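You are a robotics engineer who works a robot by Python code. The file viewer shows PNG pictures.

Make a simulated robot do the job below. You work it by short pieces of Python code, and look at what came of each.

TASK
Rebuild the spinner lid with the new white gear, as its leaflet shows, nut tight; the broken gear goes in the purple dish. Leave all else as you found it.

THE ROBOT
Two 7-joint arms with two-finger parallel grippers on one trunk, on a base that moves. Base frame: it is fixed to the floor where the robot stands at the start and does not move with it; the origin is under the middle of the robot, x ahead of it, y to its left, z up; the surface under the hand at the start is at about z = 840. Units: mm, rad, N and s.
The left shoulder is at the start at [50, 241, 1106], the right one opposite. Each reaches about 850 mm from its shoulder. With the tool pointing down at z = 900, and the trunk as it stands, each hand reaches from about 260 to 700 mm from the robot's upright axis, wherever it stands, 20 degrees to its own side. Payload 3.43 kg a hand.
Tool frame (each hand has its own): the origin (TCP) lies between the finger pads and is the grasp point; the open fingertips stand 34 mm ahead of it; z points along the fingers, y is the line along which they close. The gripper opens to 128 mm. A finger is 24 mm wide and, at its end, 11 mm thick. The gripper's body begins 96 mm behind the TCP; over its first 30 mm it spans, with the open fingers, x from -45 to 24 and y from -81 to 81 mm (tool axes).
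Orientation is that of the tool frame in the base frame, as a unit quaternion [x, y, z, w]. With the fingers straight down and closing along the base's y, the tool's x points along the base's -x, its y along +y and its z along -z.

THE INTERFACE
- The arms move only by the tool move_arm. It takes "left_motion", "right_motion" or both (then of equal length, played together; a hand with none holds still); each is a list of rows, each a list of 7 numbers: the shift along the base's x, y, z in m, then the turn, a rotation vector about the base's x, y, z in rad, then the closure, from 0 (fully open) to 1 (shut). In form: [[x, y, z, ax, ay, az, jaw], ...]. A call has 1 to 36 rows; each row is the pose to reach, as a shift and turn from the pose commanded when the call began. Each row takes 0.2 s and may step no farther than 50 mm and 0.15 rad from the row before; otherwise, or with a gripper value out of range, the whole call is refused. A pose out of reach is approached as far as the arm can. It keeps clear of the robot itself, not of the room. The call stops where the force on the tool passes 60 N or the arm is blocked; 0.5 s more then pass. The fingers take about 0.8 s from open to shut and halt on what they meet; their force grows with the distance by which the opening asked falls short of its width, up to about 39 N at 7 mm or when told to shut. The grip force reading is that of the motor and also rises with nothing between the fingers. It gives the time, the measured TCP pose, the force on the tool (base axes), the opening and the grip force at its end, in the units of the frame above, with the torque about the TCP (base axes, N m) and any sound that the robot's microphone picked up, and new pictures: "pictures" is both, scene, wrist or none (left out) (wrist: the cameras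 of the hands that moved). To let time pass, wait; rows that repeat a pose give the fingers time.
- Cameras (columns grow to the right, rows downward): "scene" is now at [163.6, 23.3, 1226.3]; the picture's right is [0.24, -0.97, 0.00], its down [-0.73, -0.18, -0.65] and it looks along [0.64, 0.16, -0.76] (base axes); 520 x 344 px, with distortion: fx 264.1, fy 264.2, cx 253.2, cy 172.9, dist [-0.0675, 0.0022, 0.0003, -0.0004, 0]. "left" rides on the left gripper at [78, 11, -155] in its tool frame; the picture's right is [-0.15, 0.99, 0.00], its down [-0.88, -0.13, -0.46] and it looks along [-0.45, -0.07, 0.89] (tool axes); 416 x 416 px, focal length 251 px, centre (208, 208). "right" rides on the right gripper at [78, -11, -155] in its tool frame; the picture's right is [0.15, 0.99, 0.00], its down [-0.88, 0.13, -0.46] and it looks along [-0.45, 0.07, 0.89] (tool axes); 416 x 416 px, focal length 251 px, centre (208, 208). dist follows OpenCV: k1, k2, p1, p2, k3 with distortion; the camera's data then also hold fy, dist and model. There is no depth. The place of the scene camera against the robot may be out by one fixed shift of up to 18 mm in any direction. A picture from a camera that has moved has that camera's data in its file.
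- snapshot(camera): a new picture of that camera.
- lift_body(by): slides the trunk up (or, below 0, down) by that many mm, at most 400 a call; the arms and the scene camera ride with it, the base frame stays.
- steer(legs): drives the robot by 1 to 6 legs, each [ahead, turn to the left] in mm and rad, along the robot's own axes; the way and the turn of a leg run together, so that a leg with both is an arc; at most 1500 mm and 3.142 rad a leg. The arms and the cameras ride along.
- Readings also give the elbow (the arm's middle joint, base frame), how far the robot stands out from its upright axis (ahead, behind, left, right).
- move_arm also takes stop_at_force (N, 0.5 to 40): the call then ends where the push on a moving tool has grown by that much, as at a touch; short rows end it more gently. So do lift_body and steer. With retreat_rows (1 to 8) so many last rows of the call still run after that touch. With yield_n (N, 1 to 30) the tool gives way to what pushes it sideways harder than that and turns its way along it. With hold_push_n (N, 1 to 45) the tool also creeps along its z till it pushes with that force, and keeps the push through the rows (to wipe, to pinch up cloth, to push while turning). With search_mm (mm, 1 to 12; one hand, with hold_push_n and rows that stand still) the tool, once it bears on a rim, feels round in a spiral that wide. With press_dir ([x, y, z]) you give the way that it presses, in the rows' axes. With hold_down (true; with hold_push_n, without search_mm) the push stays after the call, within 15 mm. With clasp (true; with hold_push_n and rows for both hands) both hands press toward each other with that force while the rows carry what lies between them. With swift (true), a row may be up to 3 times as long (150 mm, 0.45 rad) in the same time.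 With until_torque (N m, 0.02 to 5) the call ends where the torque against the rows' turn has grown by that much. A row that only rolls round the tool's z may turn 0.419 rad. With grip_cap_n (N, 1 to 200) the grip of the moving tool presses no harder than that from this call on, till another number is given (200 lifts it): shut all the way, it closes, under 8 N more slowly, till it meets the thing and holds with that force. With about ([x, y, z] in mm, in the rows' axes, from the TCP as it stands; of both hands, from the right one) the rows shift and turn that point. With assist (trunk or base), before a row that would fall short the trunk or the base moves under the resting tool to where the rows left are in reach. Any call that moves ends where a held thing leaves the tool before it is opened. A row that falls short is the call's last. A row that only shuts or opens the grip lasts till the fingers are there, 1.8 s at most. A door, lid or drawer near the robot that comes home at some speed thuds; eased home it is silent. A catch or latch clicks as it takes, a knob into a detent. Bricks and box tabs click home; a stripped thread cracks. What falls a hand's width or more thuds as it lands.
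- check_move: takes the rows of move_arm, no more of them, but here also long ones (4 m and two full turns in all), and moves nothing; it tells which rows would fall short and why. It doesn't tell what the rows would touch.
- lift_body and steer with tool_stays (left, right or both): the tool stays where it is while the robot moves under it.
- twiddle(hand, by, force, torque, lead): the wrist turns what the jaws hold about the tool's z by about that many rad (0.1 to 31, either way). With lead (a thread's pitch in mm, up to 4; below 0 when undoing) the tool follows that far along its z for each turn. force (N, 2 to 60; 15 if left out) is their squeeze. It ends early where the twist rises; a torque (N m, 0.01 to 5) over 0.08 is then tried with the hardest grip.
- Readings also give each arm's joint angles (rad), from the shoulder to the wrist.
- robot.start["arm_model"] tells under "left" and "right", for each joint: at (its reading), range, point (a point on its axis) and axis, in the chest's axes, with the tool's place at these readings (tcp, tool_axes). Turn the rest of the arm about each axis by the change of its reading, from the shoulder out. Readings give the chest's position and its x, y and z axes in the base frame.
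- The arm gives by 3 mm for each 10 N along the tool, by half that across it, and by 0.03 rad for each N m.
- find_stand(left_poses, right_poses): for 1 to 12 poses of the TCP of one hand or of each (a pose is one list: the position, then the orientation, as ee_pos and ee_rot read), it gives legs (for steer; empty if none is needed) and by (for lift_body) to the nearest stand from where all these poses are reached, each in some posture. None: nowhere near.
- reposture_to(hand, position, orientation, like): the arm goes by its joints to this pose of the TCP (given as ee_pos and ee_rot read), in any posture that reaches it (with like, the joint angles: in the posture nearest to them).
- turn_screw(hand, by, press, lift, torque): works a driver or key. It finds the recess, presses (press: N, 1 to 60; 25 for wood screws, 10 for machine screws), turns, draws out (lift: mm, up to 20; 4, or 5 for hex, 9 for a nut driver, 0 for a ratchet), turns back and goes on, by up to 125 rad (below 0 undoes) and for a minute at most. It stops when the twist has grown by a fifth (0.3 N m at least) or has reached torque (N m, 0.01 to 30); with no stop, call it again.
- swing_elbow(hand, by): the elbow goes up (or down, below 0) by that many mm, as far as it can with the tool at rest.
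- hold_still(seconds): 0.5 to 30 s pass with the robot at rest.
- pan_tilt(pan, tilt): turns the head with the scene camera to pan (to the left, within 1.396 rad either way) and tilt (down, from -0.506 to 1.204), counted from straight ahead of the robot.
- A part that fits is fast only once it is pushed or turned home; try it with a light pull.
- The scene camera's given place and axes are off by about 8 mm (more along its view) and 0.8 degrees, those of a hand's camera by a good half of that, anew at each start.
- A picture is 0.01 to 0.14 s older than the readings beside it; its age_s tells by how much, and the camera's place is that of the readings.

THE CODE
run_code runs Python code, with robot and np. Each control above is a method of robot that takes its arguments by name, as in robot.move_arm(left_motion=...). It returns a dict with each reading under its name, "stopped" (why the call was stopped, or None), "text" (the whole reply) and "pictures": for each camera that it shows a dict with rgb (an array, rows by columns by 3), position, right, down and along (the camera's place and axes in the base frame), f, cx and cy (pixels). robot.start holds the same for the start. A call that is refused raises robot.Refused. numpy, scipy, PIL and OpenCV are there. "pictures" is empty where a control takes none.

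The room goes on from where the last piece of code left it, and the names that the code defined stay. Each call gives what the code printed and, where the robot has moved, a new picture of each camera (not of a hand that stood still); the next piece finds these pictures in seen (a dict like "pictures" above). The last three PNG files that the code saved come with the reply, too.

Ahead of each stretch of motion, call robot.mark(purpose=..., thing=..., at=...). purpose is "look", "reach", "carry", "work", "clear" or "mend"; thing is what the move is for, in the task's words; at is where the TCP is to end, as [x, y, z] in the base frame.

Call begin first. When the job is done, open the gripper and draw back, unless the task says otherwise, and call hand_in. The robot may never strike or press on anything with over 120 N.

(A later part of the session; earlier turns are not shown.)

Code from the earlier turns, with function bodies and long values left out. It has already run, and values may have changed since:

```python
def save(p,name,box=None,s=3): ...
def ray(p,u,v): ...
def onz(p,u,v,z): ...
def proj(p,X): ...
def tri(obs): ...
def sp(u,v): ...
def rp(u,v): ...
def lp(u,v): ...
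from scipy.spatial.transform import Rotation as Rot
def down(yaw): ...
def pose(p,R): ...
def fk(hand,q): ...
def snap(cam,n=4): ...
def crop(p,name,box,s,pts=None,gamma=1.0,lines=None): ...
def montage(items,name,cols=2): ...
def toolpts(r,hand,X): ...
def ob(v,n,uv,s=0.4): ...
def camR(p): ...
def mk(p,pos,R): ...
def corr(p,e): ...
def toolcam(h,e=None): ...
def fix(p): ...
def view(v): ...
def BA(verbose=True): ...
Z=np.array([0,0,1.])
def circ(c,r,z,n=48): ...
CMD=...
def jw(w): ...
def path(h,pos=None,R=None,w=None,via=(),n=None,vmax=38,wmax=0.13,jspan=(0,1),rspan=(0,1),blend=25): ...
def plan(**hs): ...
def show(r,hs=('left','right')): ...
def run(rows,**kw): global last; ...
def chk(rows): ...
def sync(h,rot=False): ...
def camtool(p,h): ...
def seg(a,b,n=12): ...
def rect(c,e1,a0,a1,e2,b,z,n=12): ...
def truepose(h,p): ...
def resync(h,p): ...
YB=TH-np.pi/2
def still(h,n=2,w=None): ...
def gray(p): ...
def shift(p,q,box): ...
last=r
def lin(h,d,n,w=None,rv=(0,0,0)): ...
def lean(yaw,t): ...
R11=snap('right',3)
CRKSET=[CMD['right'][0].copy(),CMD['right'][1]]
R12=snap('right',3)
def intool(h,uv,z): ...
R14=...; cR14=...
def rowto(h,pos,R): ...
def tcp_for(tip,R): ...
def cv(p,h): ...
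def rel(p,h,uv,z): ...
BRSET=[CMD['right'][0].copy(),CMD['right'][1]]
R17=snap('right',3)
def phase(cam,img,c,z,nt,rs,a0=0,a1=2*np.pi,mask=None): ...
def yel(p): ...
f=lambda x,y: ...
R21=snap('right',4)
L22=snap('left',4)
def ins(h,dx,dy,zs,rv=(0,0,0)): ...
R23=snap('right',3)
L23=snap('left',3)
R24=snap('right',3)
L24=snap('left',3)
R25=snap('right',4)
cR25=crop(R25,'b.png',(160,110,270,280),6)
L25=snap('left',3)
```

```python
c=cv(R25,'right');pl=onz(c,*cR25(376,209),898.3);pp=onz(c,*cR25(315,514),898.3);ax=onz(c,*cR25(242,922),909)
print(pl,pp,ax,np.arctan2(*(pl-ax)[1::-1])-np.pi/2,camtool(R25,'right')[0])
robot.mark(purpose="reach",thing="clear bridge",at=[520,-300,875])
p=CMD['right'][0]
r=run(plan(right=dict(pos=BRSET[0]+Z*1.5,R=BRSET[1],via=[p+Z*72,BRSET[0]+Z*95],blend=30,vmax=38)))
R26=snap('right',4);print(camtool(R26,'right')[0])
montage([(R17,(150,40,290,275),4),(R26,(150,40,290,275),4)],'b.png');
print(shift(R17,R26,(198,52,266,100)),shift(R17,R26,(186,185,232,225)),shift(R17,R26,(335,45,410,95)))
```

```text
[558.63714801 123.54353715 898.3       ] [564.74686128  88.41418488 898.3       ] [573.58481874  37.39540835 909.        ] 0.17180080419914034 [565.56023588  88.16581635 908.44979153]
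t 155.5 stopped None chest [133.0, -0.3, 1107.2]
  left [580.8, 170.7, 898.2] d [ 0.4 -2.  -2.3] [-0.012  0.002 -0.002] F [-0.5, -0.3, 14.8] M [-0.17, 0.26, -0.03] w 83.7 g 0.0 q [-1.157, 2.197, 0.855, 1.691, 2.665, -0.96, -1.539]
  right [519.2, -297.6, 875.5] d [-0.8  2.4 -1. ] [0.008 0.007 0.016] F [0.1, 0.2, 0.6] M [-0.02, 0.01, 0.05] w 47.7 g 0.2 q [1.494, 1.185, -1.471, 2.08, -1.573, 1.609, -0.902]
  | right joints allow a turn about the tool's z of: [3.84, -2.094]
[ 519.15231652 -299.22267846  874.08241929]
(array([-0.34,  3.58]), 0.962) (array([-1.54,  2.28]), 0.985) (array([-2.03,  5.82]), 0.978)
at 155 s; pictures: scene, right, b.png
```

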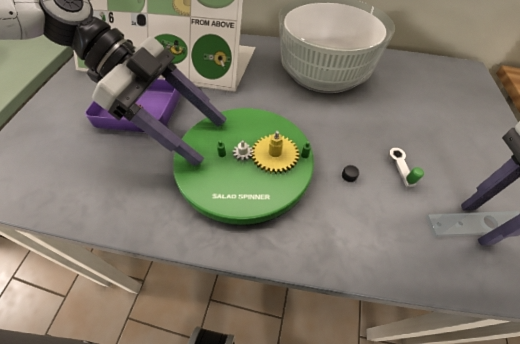

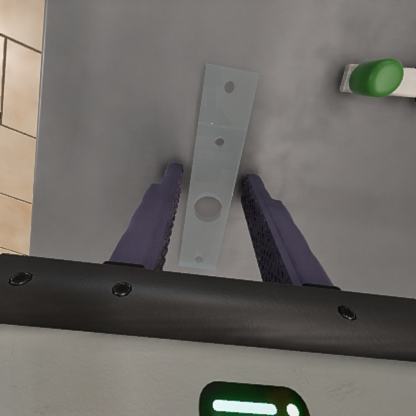

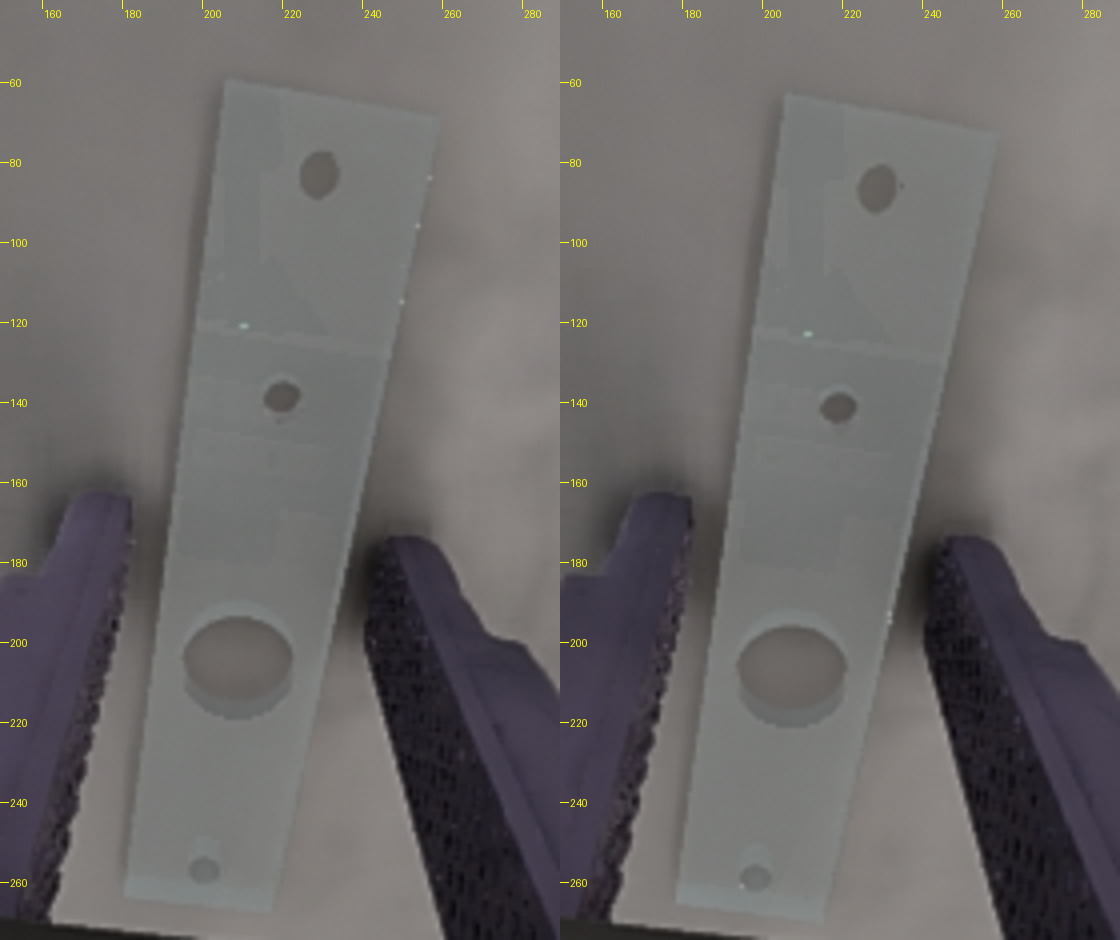

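```python
TH2=0.172;U2=np.array([-np.sin(TH2),np.cos(TH2),0]);W2=np.array([np.cos(TH2),np.sin(TH2),0]);YB2=TH2-np.pi/2
PP2=np.array([564.75,88.4,0]);AX2=PP2-U2*52.5
r=run(still('right',1,w=0))
R27=snap('right',4);gp,gR=truepose('right',R27);print(gp,(gR*down(YB).inv()).as_rotvec())
m27=montage([(R27,(205,60,255,110),10),(R27,(195,115,245,165),10),(R27,(183,182,233,232),10),(R27,(175,228,225,278),10)],'b.png');
```

```text
t 156.3 stopped None chest [133.0, -0.3, 1107.1]
  left [580.8, 170.7, 898.2] d [ 0.4 -2.  -2.3] [-0.012  0.002 -0.002] F [0.2, -0.5, 14.1] M [-0.18, 0.27, 0.01] w 83.7 g 0.0 q [-1.157, 2.197, 0.855, 1.691, 2.665, -0.96, -1.539]
  right [519.9, -298.3, 874.8] d [-0.1  1.7 -1.7] [0.008 0.004 0.019] F [-0.2, 0.3, 0.0] M [0.03, 0.0, 0.0] w 33.2 g 39.3 q [1.494, 1.187, -1.47, 2.079, -1.573, 1.609, -0.902]
  | left_mean force: [0.17, -0.16, 14.88]
  | right_mean force: [0.06, 0.01, -0.03]
  | right joints allow a turn about the tool's z of: [3.84, -2.094]
[ 520.21764991 -299.50491992  875.26331047] [0.0074558  0.00326431 0.01351541]
at 156 s; pictures: scene, right, b.png
```

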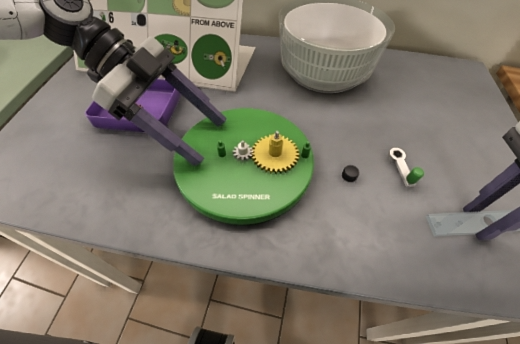

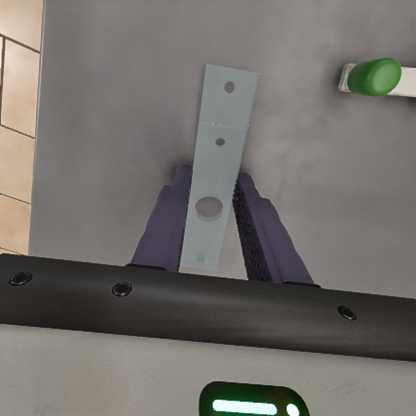

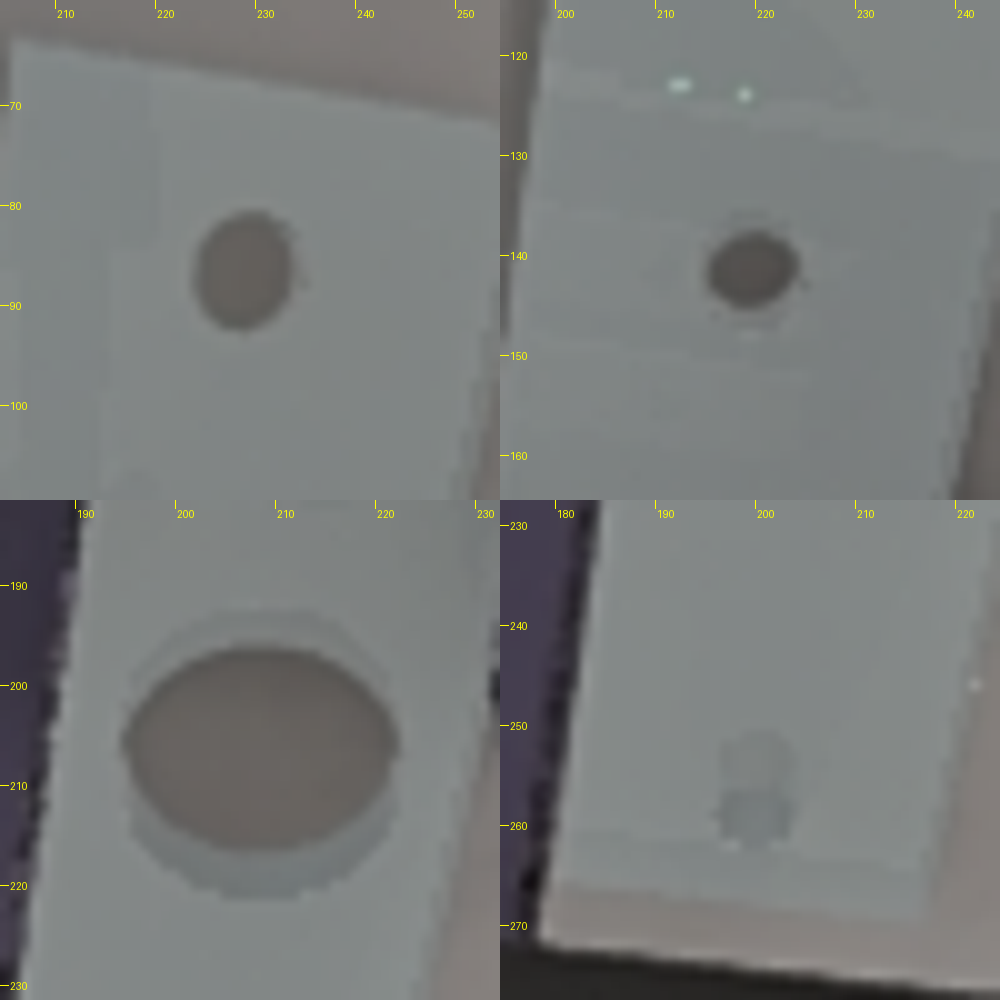

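```python
HB={}
for n,xy in dict(PL=(244,272),PP=(752,270),AX=(260,749),PR=(757,790)).items():
    t=intool('right',m27(*xy),31.5);HB[n]=intool('right',m27(*xy),31.5+0.008*t[0])
print({k:v.round(2).tolist() for k,v in HB.items()})
d=HB['PL']-HB['PR'];ang=np.arctan2(d[1],d[0]);print(ang)
CMD['right'][0],CMD['right'][1]=gp,gR
RB=Rot.from_rotvec(W2*0.007)*down(YB2+ang)
tg=PP2-RB.apply(HB['PP']);tg[2]=948;print(tg)
robot.mark(purpose="carry",thing="clear bridge (onto its posts)",at=[round(tg[0],1),round(tg[1],1),924.5])
r=run(plan(right=dict(pos=tg,R=RB,via=[gp+Z*110,tg+Z*42],blend=25,vmax=38)))
R28=snap('right',4);L28=snap('left',3);print(camtool(R28,'right')[0])
def enh(p,box=(150,40,290,280)):
    q=dict(p);a=np.asarray(p['rgb'],float);q['rgb']=np.clip((a-128)*2.5+128,0,255);return q
m28=montage([(enh(R28),(205,60,255,110),10),(enh(R28),(195,110,245,160),10),(R28,(183,182,233,232),10),(enh(R28),(175,222,225,272),10)],'b.png');cL28=crop(L28,'a.png',(140,180,270,300),8)
```

```text
{'PL': [68.52, 0.01, 32.05], 'PP': [32.97, 0.05, 31.76], 'AX': [-19.27, -0.13, 31.35], 'PR': [-69.87, 0.01, 30.94]}
4.432172177922124e-05
[570.37842899  55.691168   948.        ]
t 160.2 stopped None chest [132.4, 0.1, 1105.4]
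  left [580.8, 170.8, 898.2] d [ 0.4 -1.9 -2.3] [-0.012  0.002 -0.002] F [0.1, -0.4, 14.8] M [-0.19, 0.32, 0.0] w 83.7 g 0.1 q [-1.152, 2.199, 0.852, 1.693, 2.667, -0.962, -1.538]
  right [570.3, 57.6, 948.4] d [-0.1  1.9  0.4] [-0.     0.004  0.004] F [1.3, -0.4, -1.5] M [0.01, 0.01, -0.01] w 33.2 g 38.6 q [1.707, 0.033, -1.492, 1.382, -1.447, 1.672, -0.384]
  | right joints allow a turn about the tool's z of: [3.665, -2.618]
[571.61985819  56.83014487 947.20235968]
at 160 s; pictures: scene, right, b.png, a.png
```

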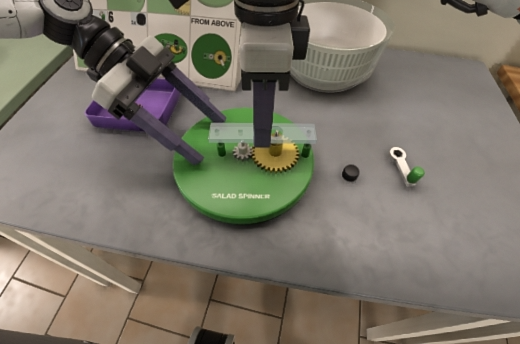

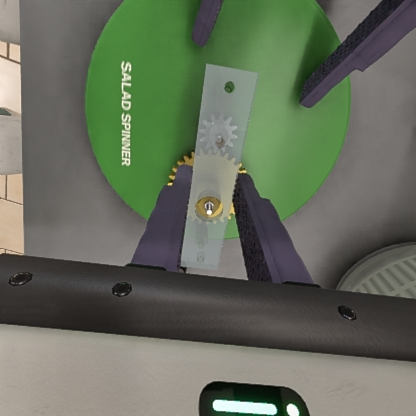

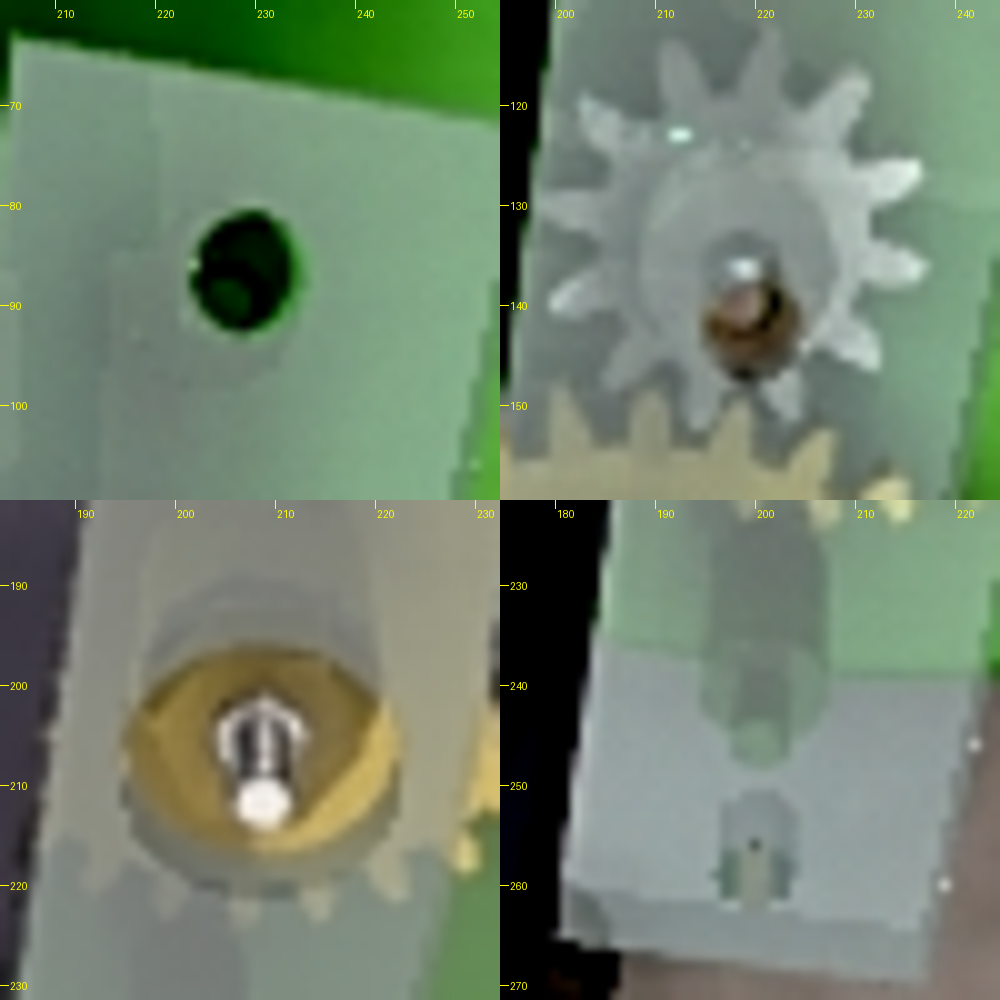

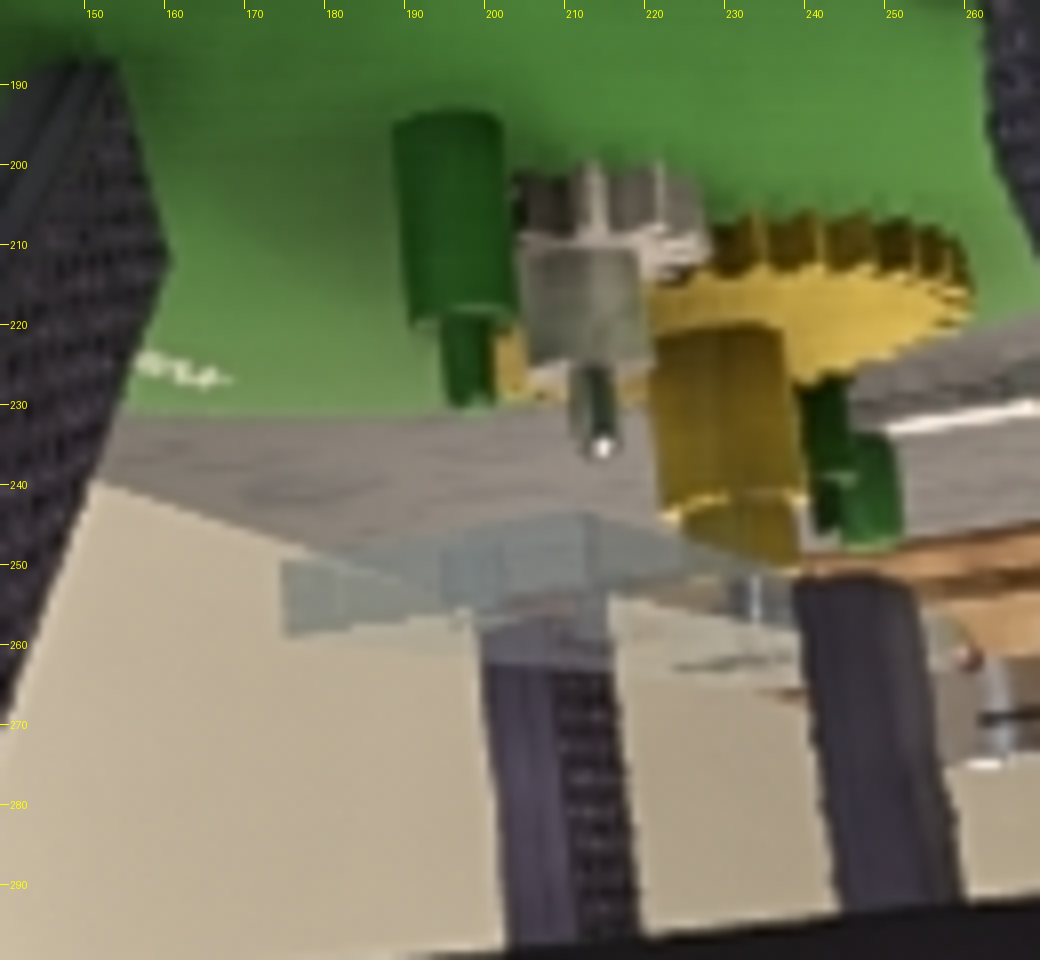

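```python
tp,tR=truepose('right',R28);print(tp,(tR*down(YB2).inv()).as_rotvec())
def wcam(h,tp,tR): t=toolcam(h);return mk(t,tp+tR.apply(t['position']),tR*camR(t))
c=wcam('right',tp,tR)
for n,xy,z in [('PL',(222,308),898.3),('PP',(743,292),898.3),('PP',(737,268),886.5),('AX',(265,803),921),('AX',(261,738),909),('PR',(762,743),898.3),('PR',(764,692),889)]:
    X=onz(c,*m28(*xy),z);Hh=tp+tR.apply(HB[n]);d=X-Hh;print(n,z,X.round(1),'need along %.2f across %.2f'%(d@U2,d@W2),Hh[2].round(1))
q=dict(R28);a=np.asarray(R28['rgb'],float);g=a[...,1]-a[...,0];q['rgb']=np.repeat(np.clip((g-np.median(g[70:105,212:245]))*25+128,0,255)[...,None],3,2)
m=montage([(q,(205,65,250,110),12),(R28,(205,65,250,110),12,None,0.6)],'b.png')
```

```text
[570.9599291   57.21507244 947.80117984] [0.00495735 0.00358631 0.0038143 ]
PL 898.3 [559.6 122.2 898.3] need along -2.70 across 0.31 916.1
PP 898.3 [565.8  88.3 898.3] need along -1.68 across 0.39 916.2
PP 886.5 [566.   87.8 886.5] need along -2.16 across 0.46 916.2
AX 921 [575.2  36.2 921. ] need along -2.37 across 0.75 916.4
AX 909 [575.1  35.9 909. ] need along -2.62 across 0.52 916.4
PR 898.3 [583.5 -12.7 898.3] need along -1.36 across 0.21 916.5
PR 889 [583.7 -13.2 889. ] need along -1.85 across 0.26 916.5
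at 160 s; pictures: b.png
```

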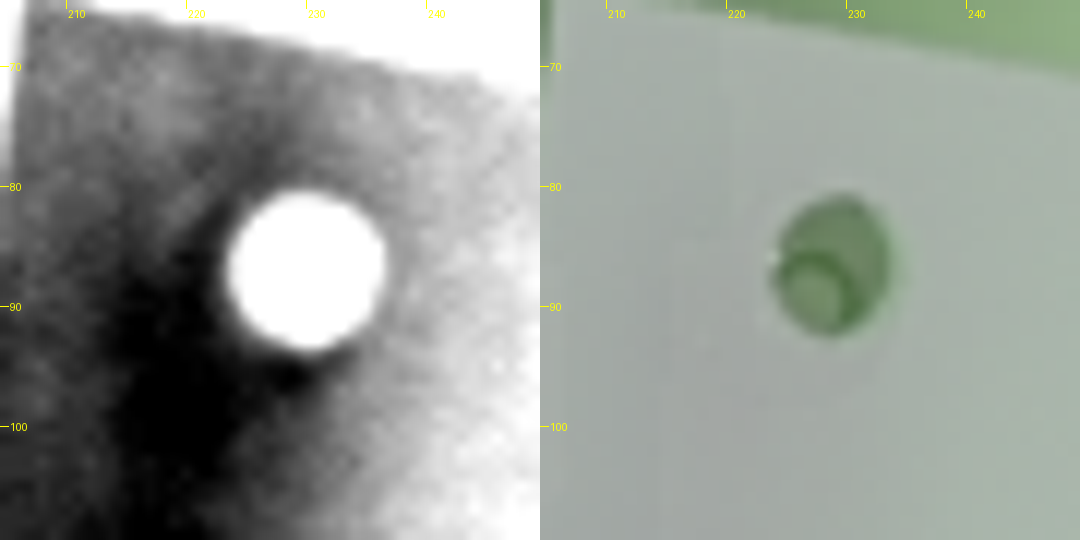

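```python
d=-2.2*U2+0.3*W2
r=run(ins('right',d[0],d[1],[1,3,7,10,11.5]),stop_at_force=4)
R29=snap('right',4);L29=snap('left',3);print(camtool(R29,'right')[0])
m29=montage([(R29,(205,60,255,110),10,None,0.6),(enh(R29),(195,110,245,160),10),(R29,(183,182,233,232),10),(enh(R29),(175,222,225,272),10)],'b.png');cL29=crop(L29,'a.png',(140,180,270,300),8)
```

```text
t 161.5 stopped None chest [132.4, 0.1, 1105.4]
  left [580.8, 170.8, 898.2] d [ 0.4 -1.9 -2.3] [-0.014  0.001  0.   ] F [0.2, 0.8, 13.8] M [-0.22, 0.27, 0.0] w 83.7 g 0.0 q [-1.152, 2.199, 0.852, 1.693, 2.667, -0.962, -1.538]
  right [571.3, 57.0, 936.5] d [0.2 3.4 0. ] [0.    0.001 0.005] F [0.0, 0.0, -0.5] M [0.0, 0.0, -0.03] w 33.2 g 39.0 q [1.688, 0.044, -1.506, 1.396, -1.463, 1.655, -0.384]
  | right joints allow a turn about the tool's z of: [3.665, -2.618]
[571.8478858   55.08063288 935.98700496]
at 161 s; pictures: scene, right, b.png, a.png
```

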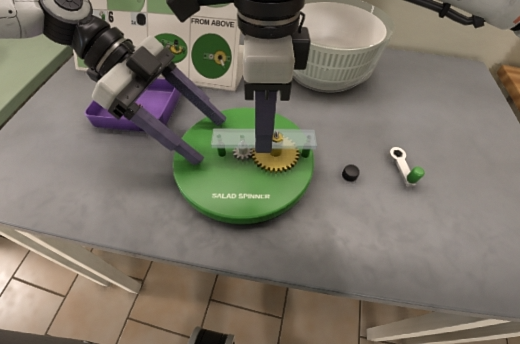

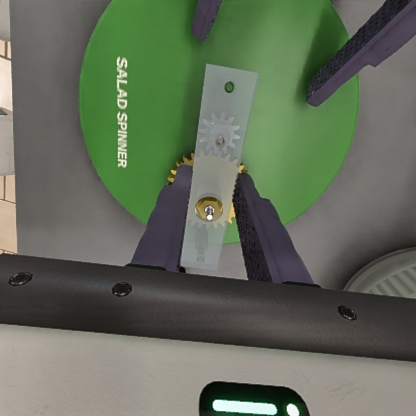

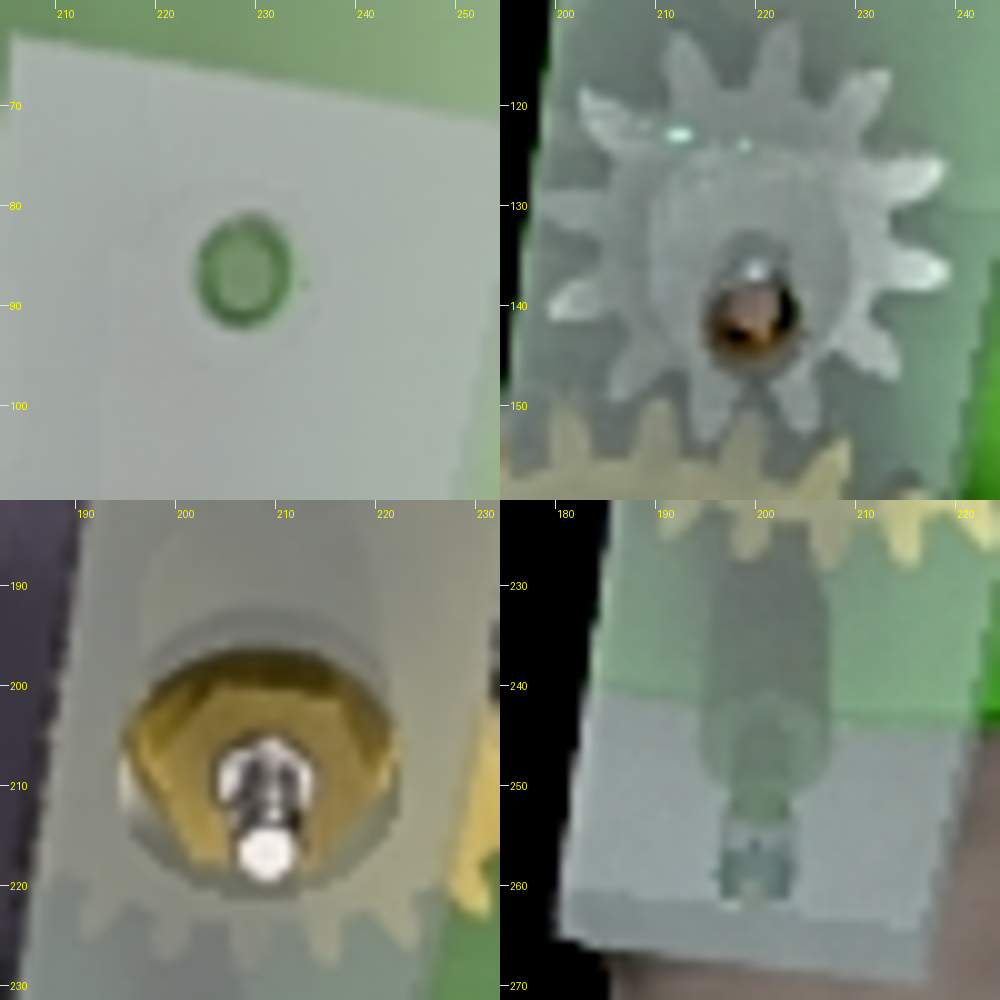

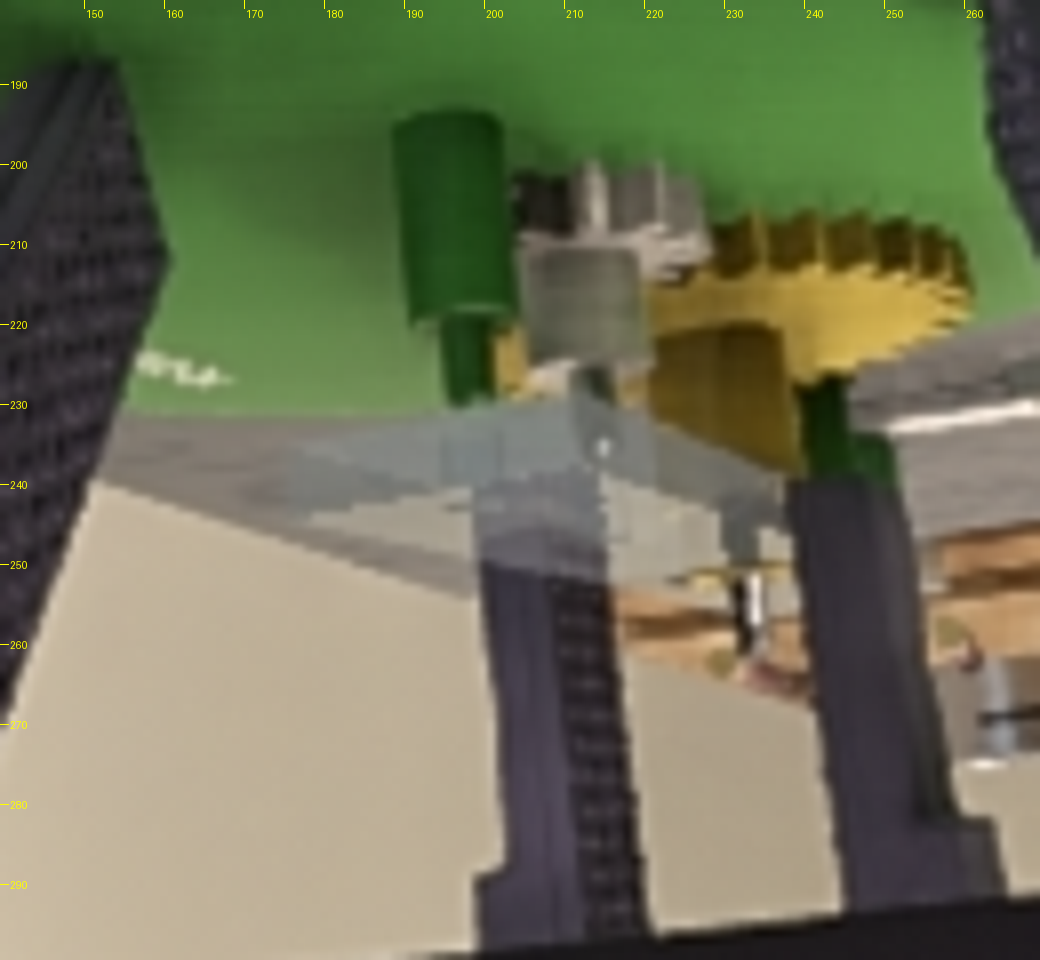

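```python
tp,tR=truepose('right',R29);c=wcam('right',tp,tR);ds=[]
for n,xy,z in [('PL',(242,273),898.3),('PP',(750,312),898.3),('AX',(267,854),921),('AX',(265,782),909),('PR',(760,800),898.3),('PR',(765,745),889)]:
    X=onz(c,*m29(*xy),z);Hh=tp+tR.apply(HB[n]);d=X-Hh;ds.append(d);print(n,z,X.round(1),'need along %.2f across %.2f'%(d@U2,d@W2),Hh[2].round(1))
d=np.mean(ds[:4],0)*0.7;print(d)
assert np.linalg.norm(d[:2])<1
robot.mark(purpose="work",thing="clear bridge (press it onto its posts)",at=[571.5,55.5,924.5])
r=run(ins('right',d[0],d[1],[0.5,2,3.5,5,7,9,11,12.5,14]),stop_at_force=7)
R30=snap('right',3);L30=snap('left',3);print(camtool(R30,'right')[0])
crop(R30,'b.png',(150,30,290,275),5);cL30=crop(L30,'a.png',(140,180,270,300),8)
```

```text
PL 898.3 [559.9 123.6 898.3] need along -0.14 across 0.39 904.6
PP 898.3 [566.2  88.  898.3] need along -0.76 across 0.28 904.7
AX 921 [575.4  36.8 921. ] need along -0.58 across 0.52 904.8
AX 909 [575.4  36.6 909. ] need along -0.74 across 0.49 904.8
PR 898.3 [583.7 -12.  898.3] need along 0.59 across 0.04 904.9
PR 889 [584.1 -12.4 889. ] need along 0.10 across 0.38 904.9
[ 0.35694364 -0.33113923  1.35433161]
t 163.5 stopped None chest [132.2, 0.1, 1105.5]
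  left [580.7, 170.9, 898.2] d [ 0.3 -1.8 -2.3] [-0.014  0.001  0.   ] F [0.5, 0.0, 13.4] M [-0.21, 0.25, 0.03] w 83.7 g 0.0 q [-1.152, 2.199, 0.852, 1.693, 2.667, -0.962, -1.538]
  right [571.6, 54.6, 924.9] d [0.2 1.4 2.4] [0.    0.001 0.005] F [0.7, -0.3, 5.8] M [-0.06, 0.0, -0.04] w 33.2 g 38.8 q [1.669, 0.049, -1.52, 1.408, -1.48, 1.634, -0.38]
  | right joints allow a turn about the tool's z of: [3.665, -2.618]
[570.75880142  54.26536878 924.73193543]
at 164 s; pictures: scene, right, b.png, a.png
```

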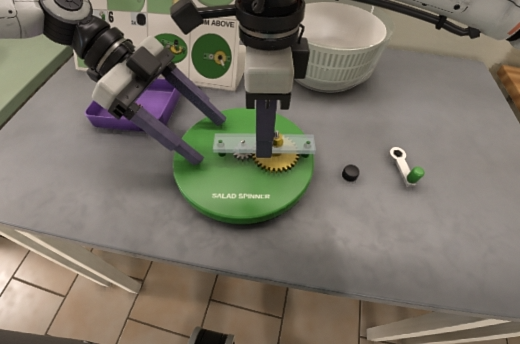

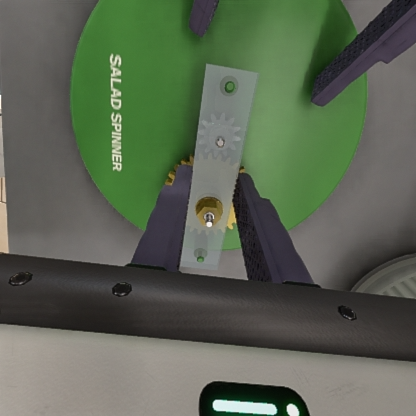

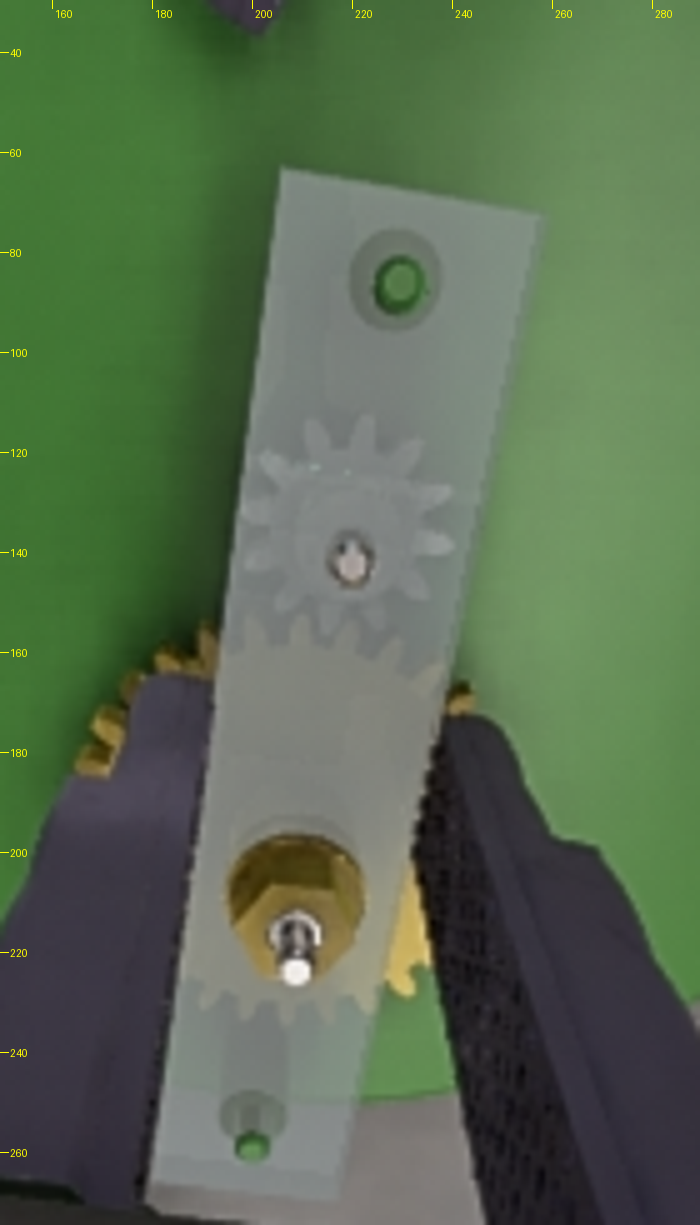

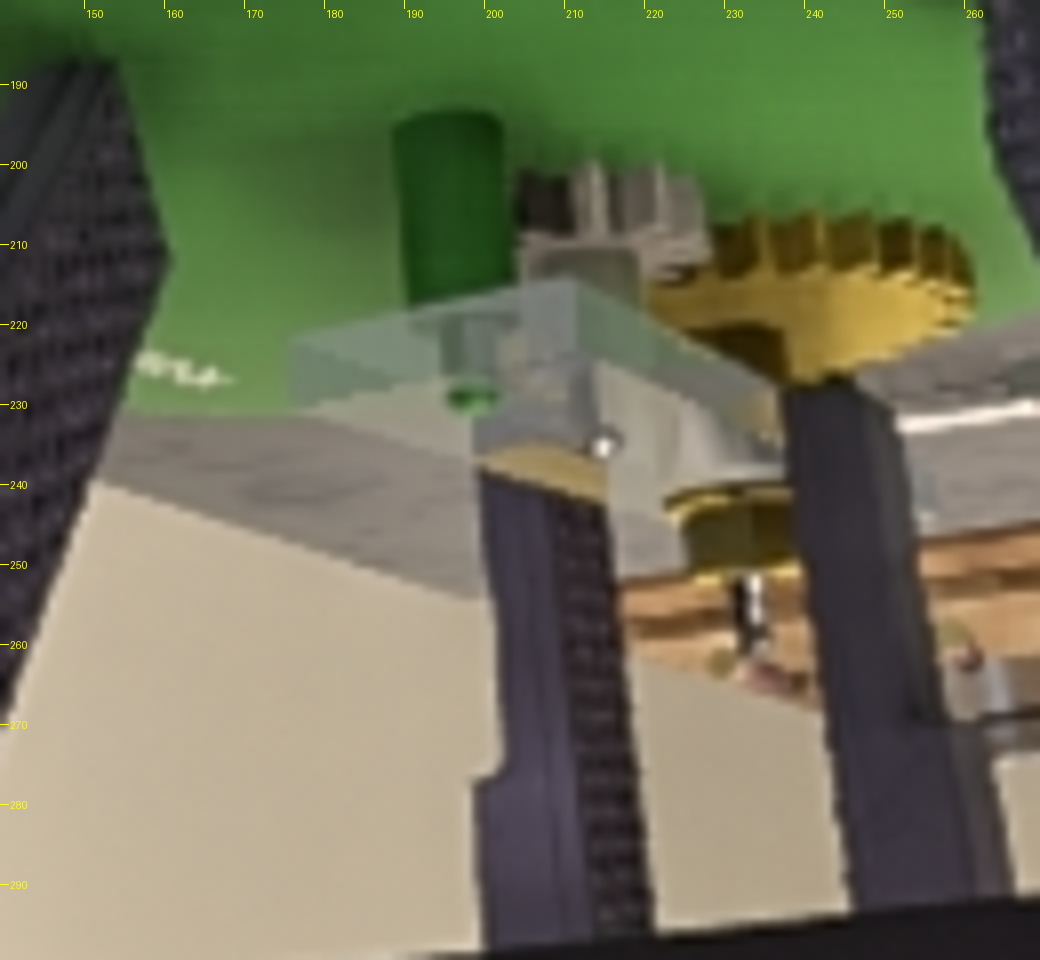

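```python
robot.mark(purpose="clear",thing="clear bridge",at=[571.5,55,985])
r=run(lin('right',[0,0,2],2,w=46))
R31=snap('right',4);resync('right',R31)
def ypose(p,axuv,zt):
    ax=intool('right',axuv,zt);out=[]
    for a0 in (-2*0.20944,): out.append(phase(toolcam('right'),yel(p),ax,zt+36,30,[37,38,39],a0,a0+4*0.20944))
    out.append(phase(toolcam('right'),yel(p),ax,zt+36,30,[37,38,39],np.pi-2*0.20944,np.pi+2*0.20944))
    return out
print(ypose(R14,cR14(302,937),10.7),ypose(R30,cR14(295,931),15.8))
robot.mark(purpose="reach",thing="crank",at=[630,-180,876])
p=CMD['right'][0]
r=run(plan(right=dict(pos=CRKSET[0]+Z*1.0,R=Rot.from_rotvec([0,0.002,0.003])*CRKSET[1],w=44,via=[p+Z*62,CRKSET[0]+Z*95],rspan=(0.15,0.85),vmax=36,blend=30,wmax=0.145)))
R32=snap('right',4);print(camtool(R32,'right')[0])
m32=montage([(R12,(170,80,260,230),7),(R32,(170,80,260,230),7)],'b.png');
mh=montage([(R14,(188,190,230,235),14),(R31,(188,190,230,235),14)],'a.png');
```

```text
t 164.5 stopped None chest [132.3, 0.1, 1105.4]
  left [580.7, 170.8, 898.2] d [ 0.3 -1.9 -2.3] [-0.014  0.001 -0.001] F [0.0, 0.1, 14.5] M [-0.21, 0.27, 0.0] w 83.7 g 0.1 q [-1.152, 2.199, 0.852, 1.693, 2.667, -0.962, -1.538]
  right [571.2, 54.1, 924.5] d [-0.2  0.9  0. ] [ 0.002 -0.     0.005] F [0.6, -0.1, -0.5] M [0.02, 0.01, -0.02] w 46.1 g 0.1 q [1.669, 0.051, -1.52, 1.414, -1.482, 1.632, -0.377]
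  | right joints allow a turn about the tool's z of: [3.665, -2.618]
[(np.float64(0.08600702970568688), np.float64(1.408496447683584)), (np.float64(0.10020906524647896), np.float64(2.529626152122781))] [(np.float64(0.10100785635003398), np.float64(1.2246005396673652)), (np.float64(0.08914144464627097), np.float64(2.6208047941991297))]
t 169.6 stopped None chest [131.6, 0.7, 1105.0]
  left [581.3, 170.9, 898.2] d [ 0.9 -1.8 -2.3] [-0.014  0.001 -0.001] F [0.1, -0.8, 14.0] M [-0.21, 0.25, -0.01] w 83.7 g 0.4 q [-1.15, 2.199, 0.853, 1.689, 2.669, -0.965, -1.538]
  right [630.8, -178.0, 876.7] d [ 0.8  2.  -0.6] [-0.001 -0.003  0.   ] F [0.7, -0.3, -0.3] M [0.0, -0.01, 0.01] w 43.1 g 0.0 q [1.525, 0.679, -1.489, 1.663, -1.635, 1.59, -2.461]
  | right joints allow a turn about the tool's z of: [5.411, -0.524]
[ 631.05716219 -178.60549431  876.01041509]
at 170 s; pictures: scene, right, b.png, a.png
```

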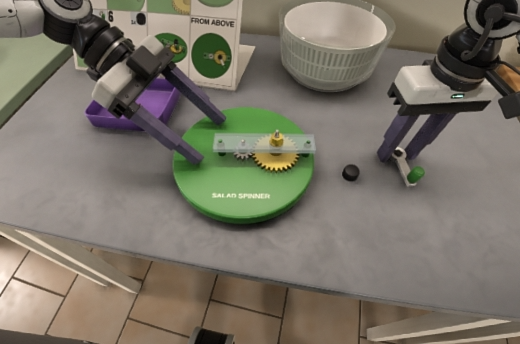

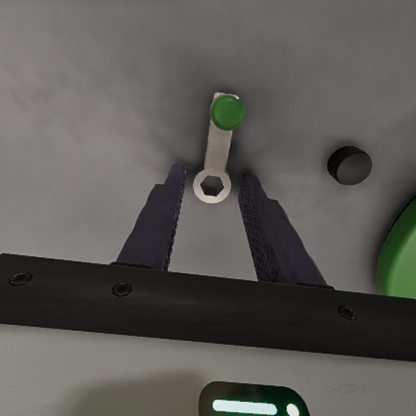

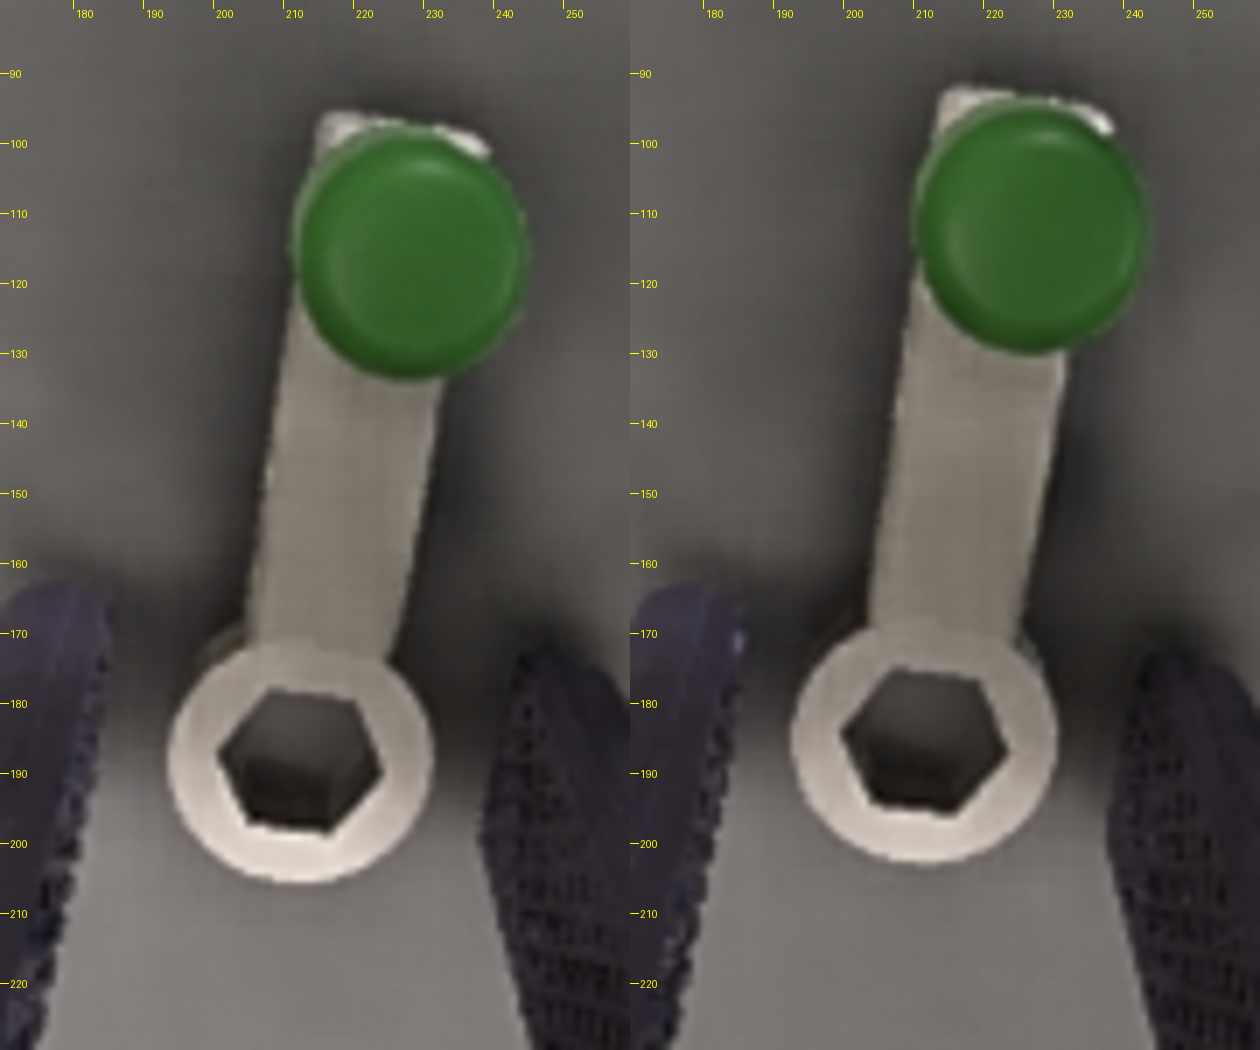

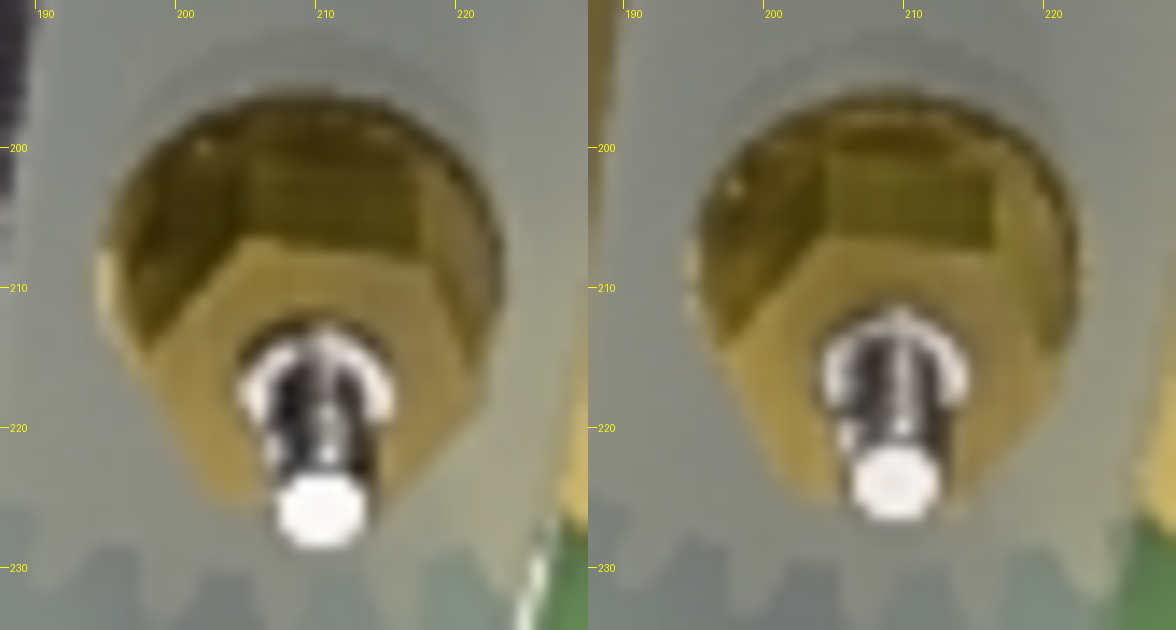

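```python
d=CMD['right'][1].apply([1.7,-0.8,0]);d[2]=0
r=run({'right':np.array([[*(d/1000),0,0,0,jw(36)],[*(d/1000),0,0,0,1]])})
R33=snap('right',4);gp,gR=truepose('right',R33);print(gp,(lean(0.3,0).inv()*gR).as_rotvec())
print('hub',shift(R11,R33,(197,172,227,208)),'knob',shift(R11,R33,(206,90,250,138)))
m33=montage([(R11,(170,80,260,230),7),(R33,(170,80,260,230),7)],'b.png');
```

```text
t 170.6 stopped None chest [131.6, 0.8, 1105.0]
  left [581.3, 170.9, 898.2] d [ 0.9 -1.8 -2.3] [-0.014  0.001 -0.001] F [-0.2, 0.1, 14.5] M [-0.22, 0.25, -0.01] w 83.7 g 0.1 q [-1.152, 2.199, 0.853, 1.689, 2.669, -0.965, -1.538]
  right [629.0, -180.4, 876.1] d [ 0.4  0.9 -1.2] [ 0.001 -0.004 -0.002] F [-0.1, -0.5, 1.7] M [0.01, 0.01, -0.04] w 28.7 g 38.9 q [1.525, 0.688, -1.487, 1.674, -1.635, 1.59, -2.459]
  | right joints allow a turn about the tool's z of: [5.411, -0.524]
[ 629.32568216 -180.62567092  876.13636283] [ 0.00020904 -0.05298813 -0.00107921]
hub (array([ 0.12, -0.9 ]), 0.995) knob (array([-0.24, -0.78]), 0.959)
at 171 s; pictures: scene, right, b.png
```

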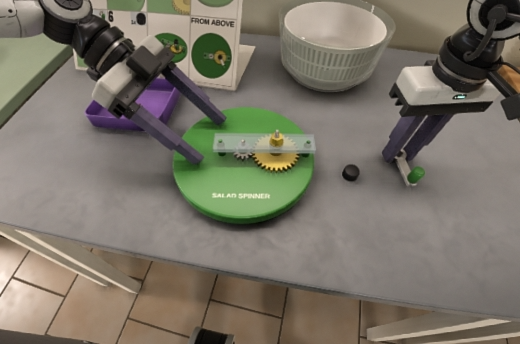

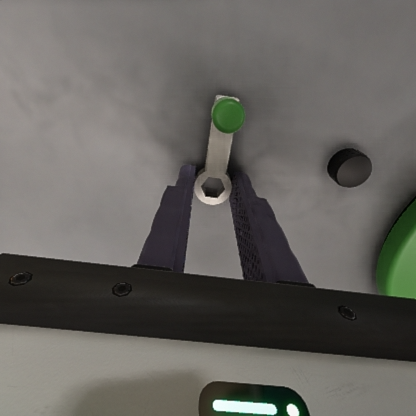

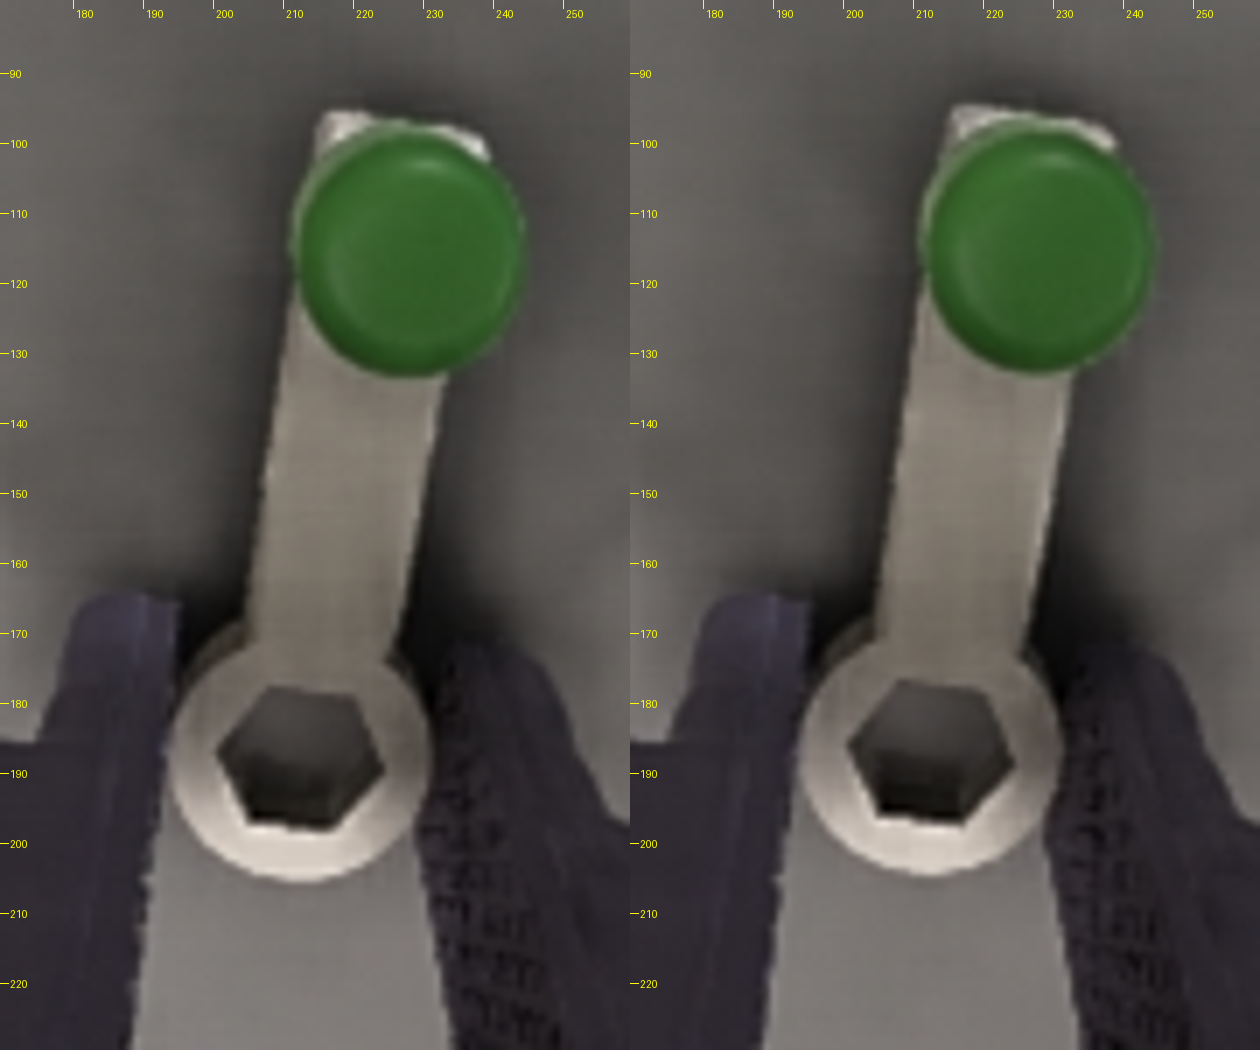

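```python
CMD['right'][0],CMD['right'][1]=gp,gR
HC=intool('right',m33(931,753),24.8);print(HC)
AX2=np.array([574.8,36.5,0]);RC=down(0.704)
tg=AX2-RC.apply(HC);tg[2]=947.5
robot.mark(purpose="carry",thing="crank (onto the hexagon)",at=[round(tg[0],1),round(tg[1],1),934])
r=run(plan(right=dict(pos=tg,R=RC,via=[gp+Z*108,tg+Z*40],blend=25,vmax=36,rspan=(0.1,0.8))))
R34=snap('right',4);L34=snap('left',3);tp,tR=truepose('right',R34);print(tp,(tR*RC.inv()).as_rotvec())
cR34=crop(R34,'b.png',(182,155,242,215),15);cL34=crop(L34,'a.png',(170,200,280,300),9);c34=crop(R34,'c.png',(135,80,305,250),6)
```

```text
[ 0.46227081 -0.12797725 24.8       ]
t 173.7 stopped None chest [132.3, 0.3, 1107.0]
  left [580.1, 171.0, 898.9] d [-0.3 -1.7 -1.6] [-0.014  0.001 -0.001] F [0.6, 0.4, 14.8] M [-0.21, 0.29, 0.02] w 83.7 g 0.0 q [-1.155, 2.201, 0.853, 1.689, 2.669, -0.962, -1.541]
  right [575.3, 37.2, 947.4] d [ 0.2  0.3 -0.1] [-0.006 -0.002  0.   ] F [-0.9, -0.1, -0.5] M [0.02, 0.0, 0.0] w 28.7 g 38.7 q [1.669, 0.086, -1.449, 1.428, -1.496, 1.717, -2.491]
  | right joints allow a turn about the tool's z of: [5.585, -0.524]
[575.34236406  37.19650445 947.81320083] [-0.00497816 -0.00273746 -0.00092659]
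at 174 s; pictures: scene, right, b.png, a.png, c.png
```

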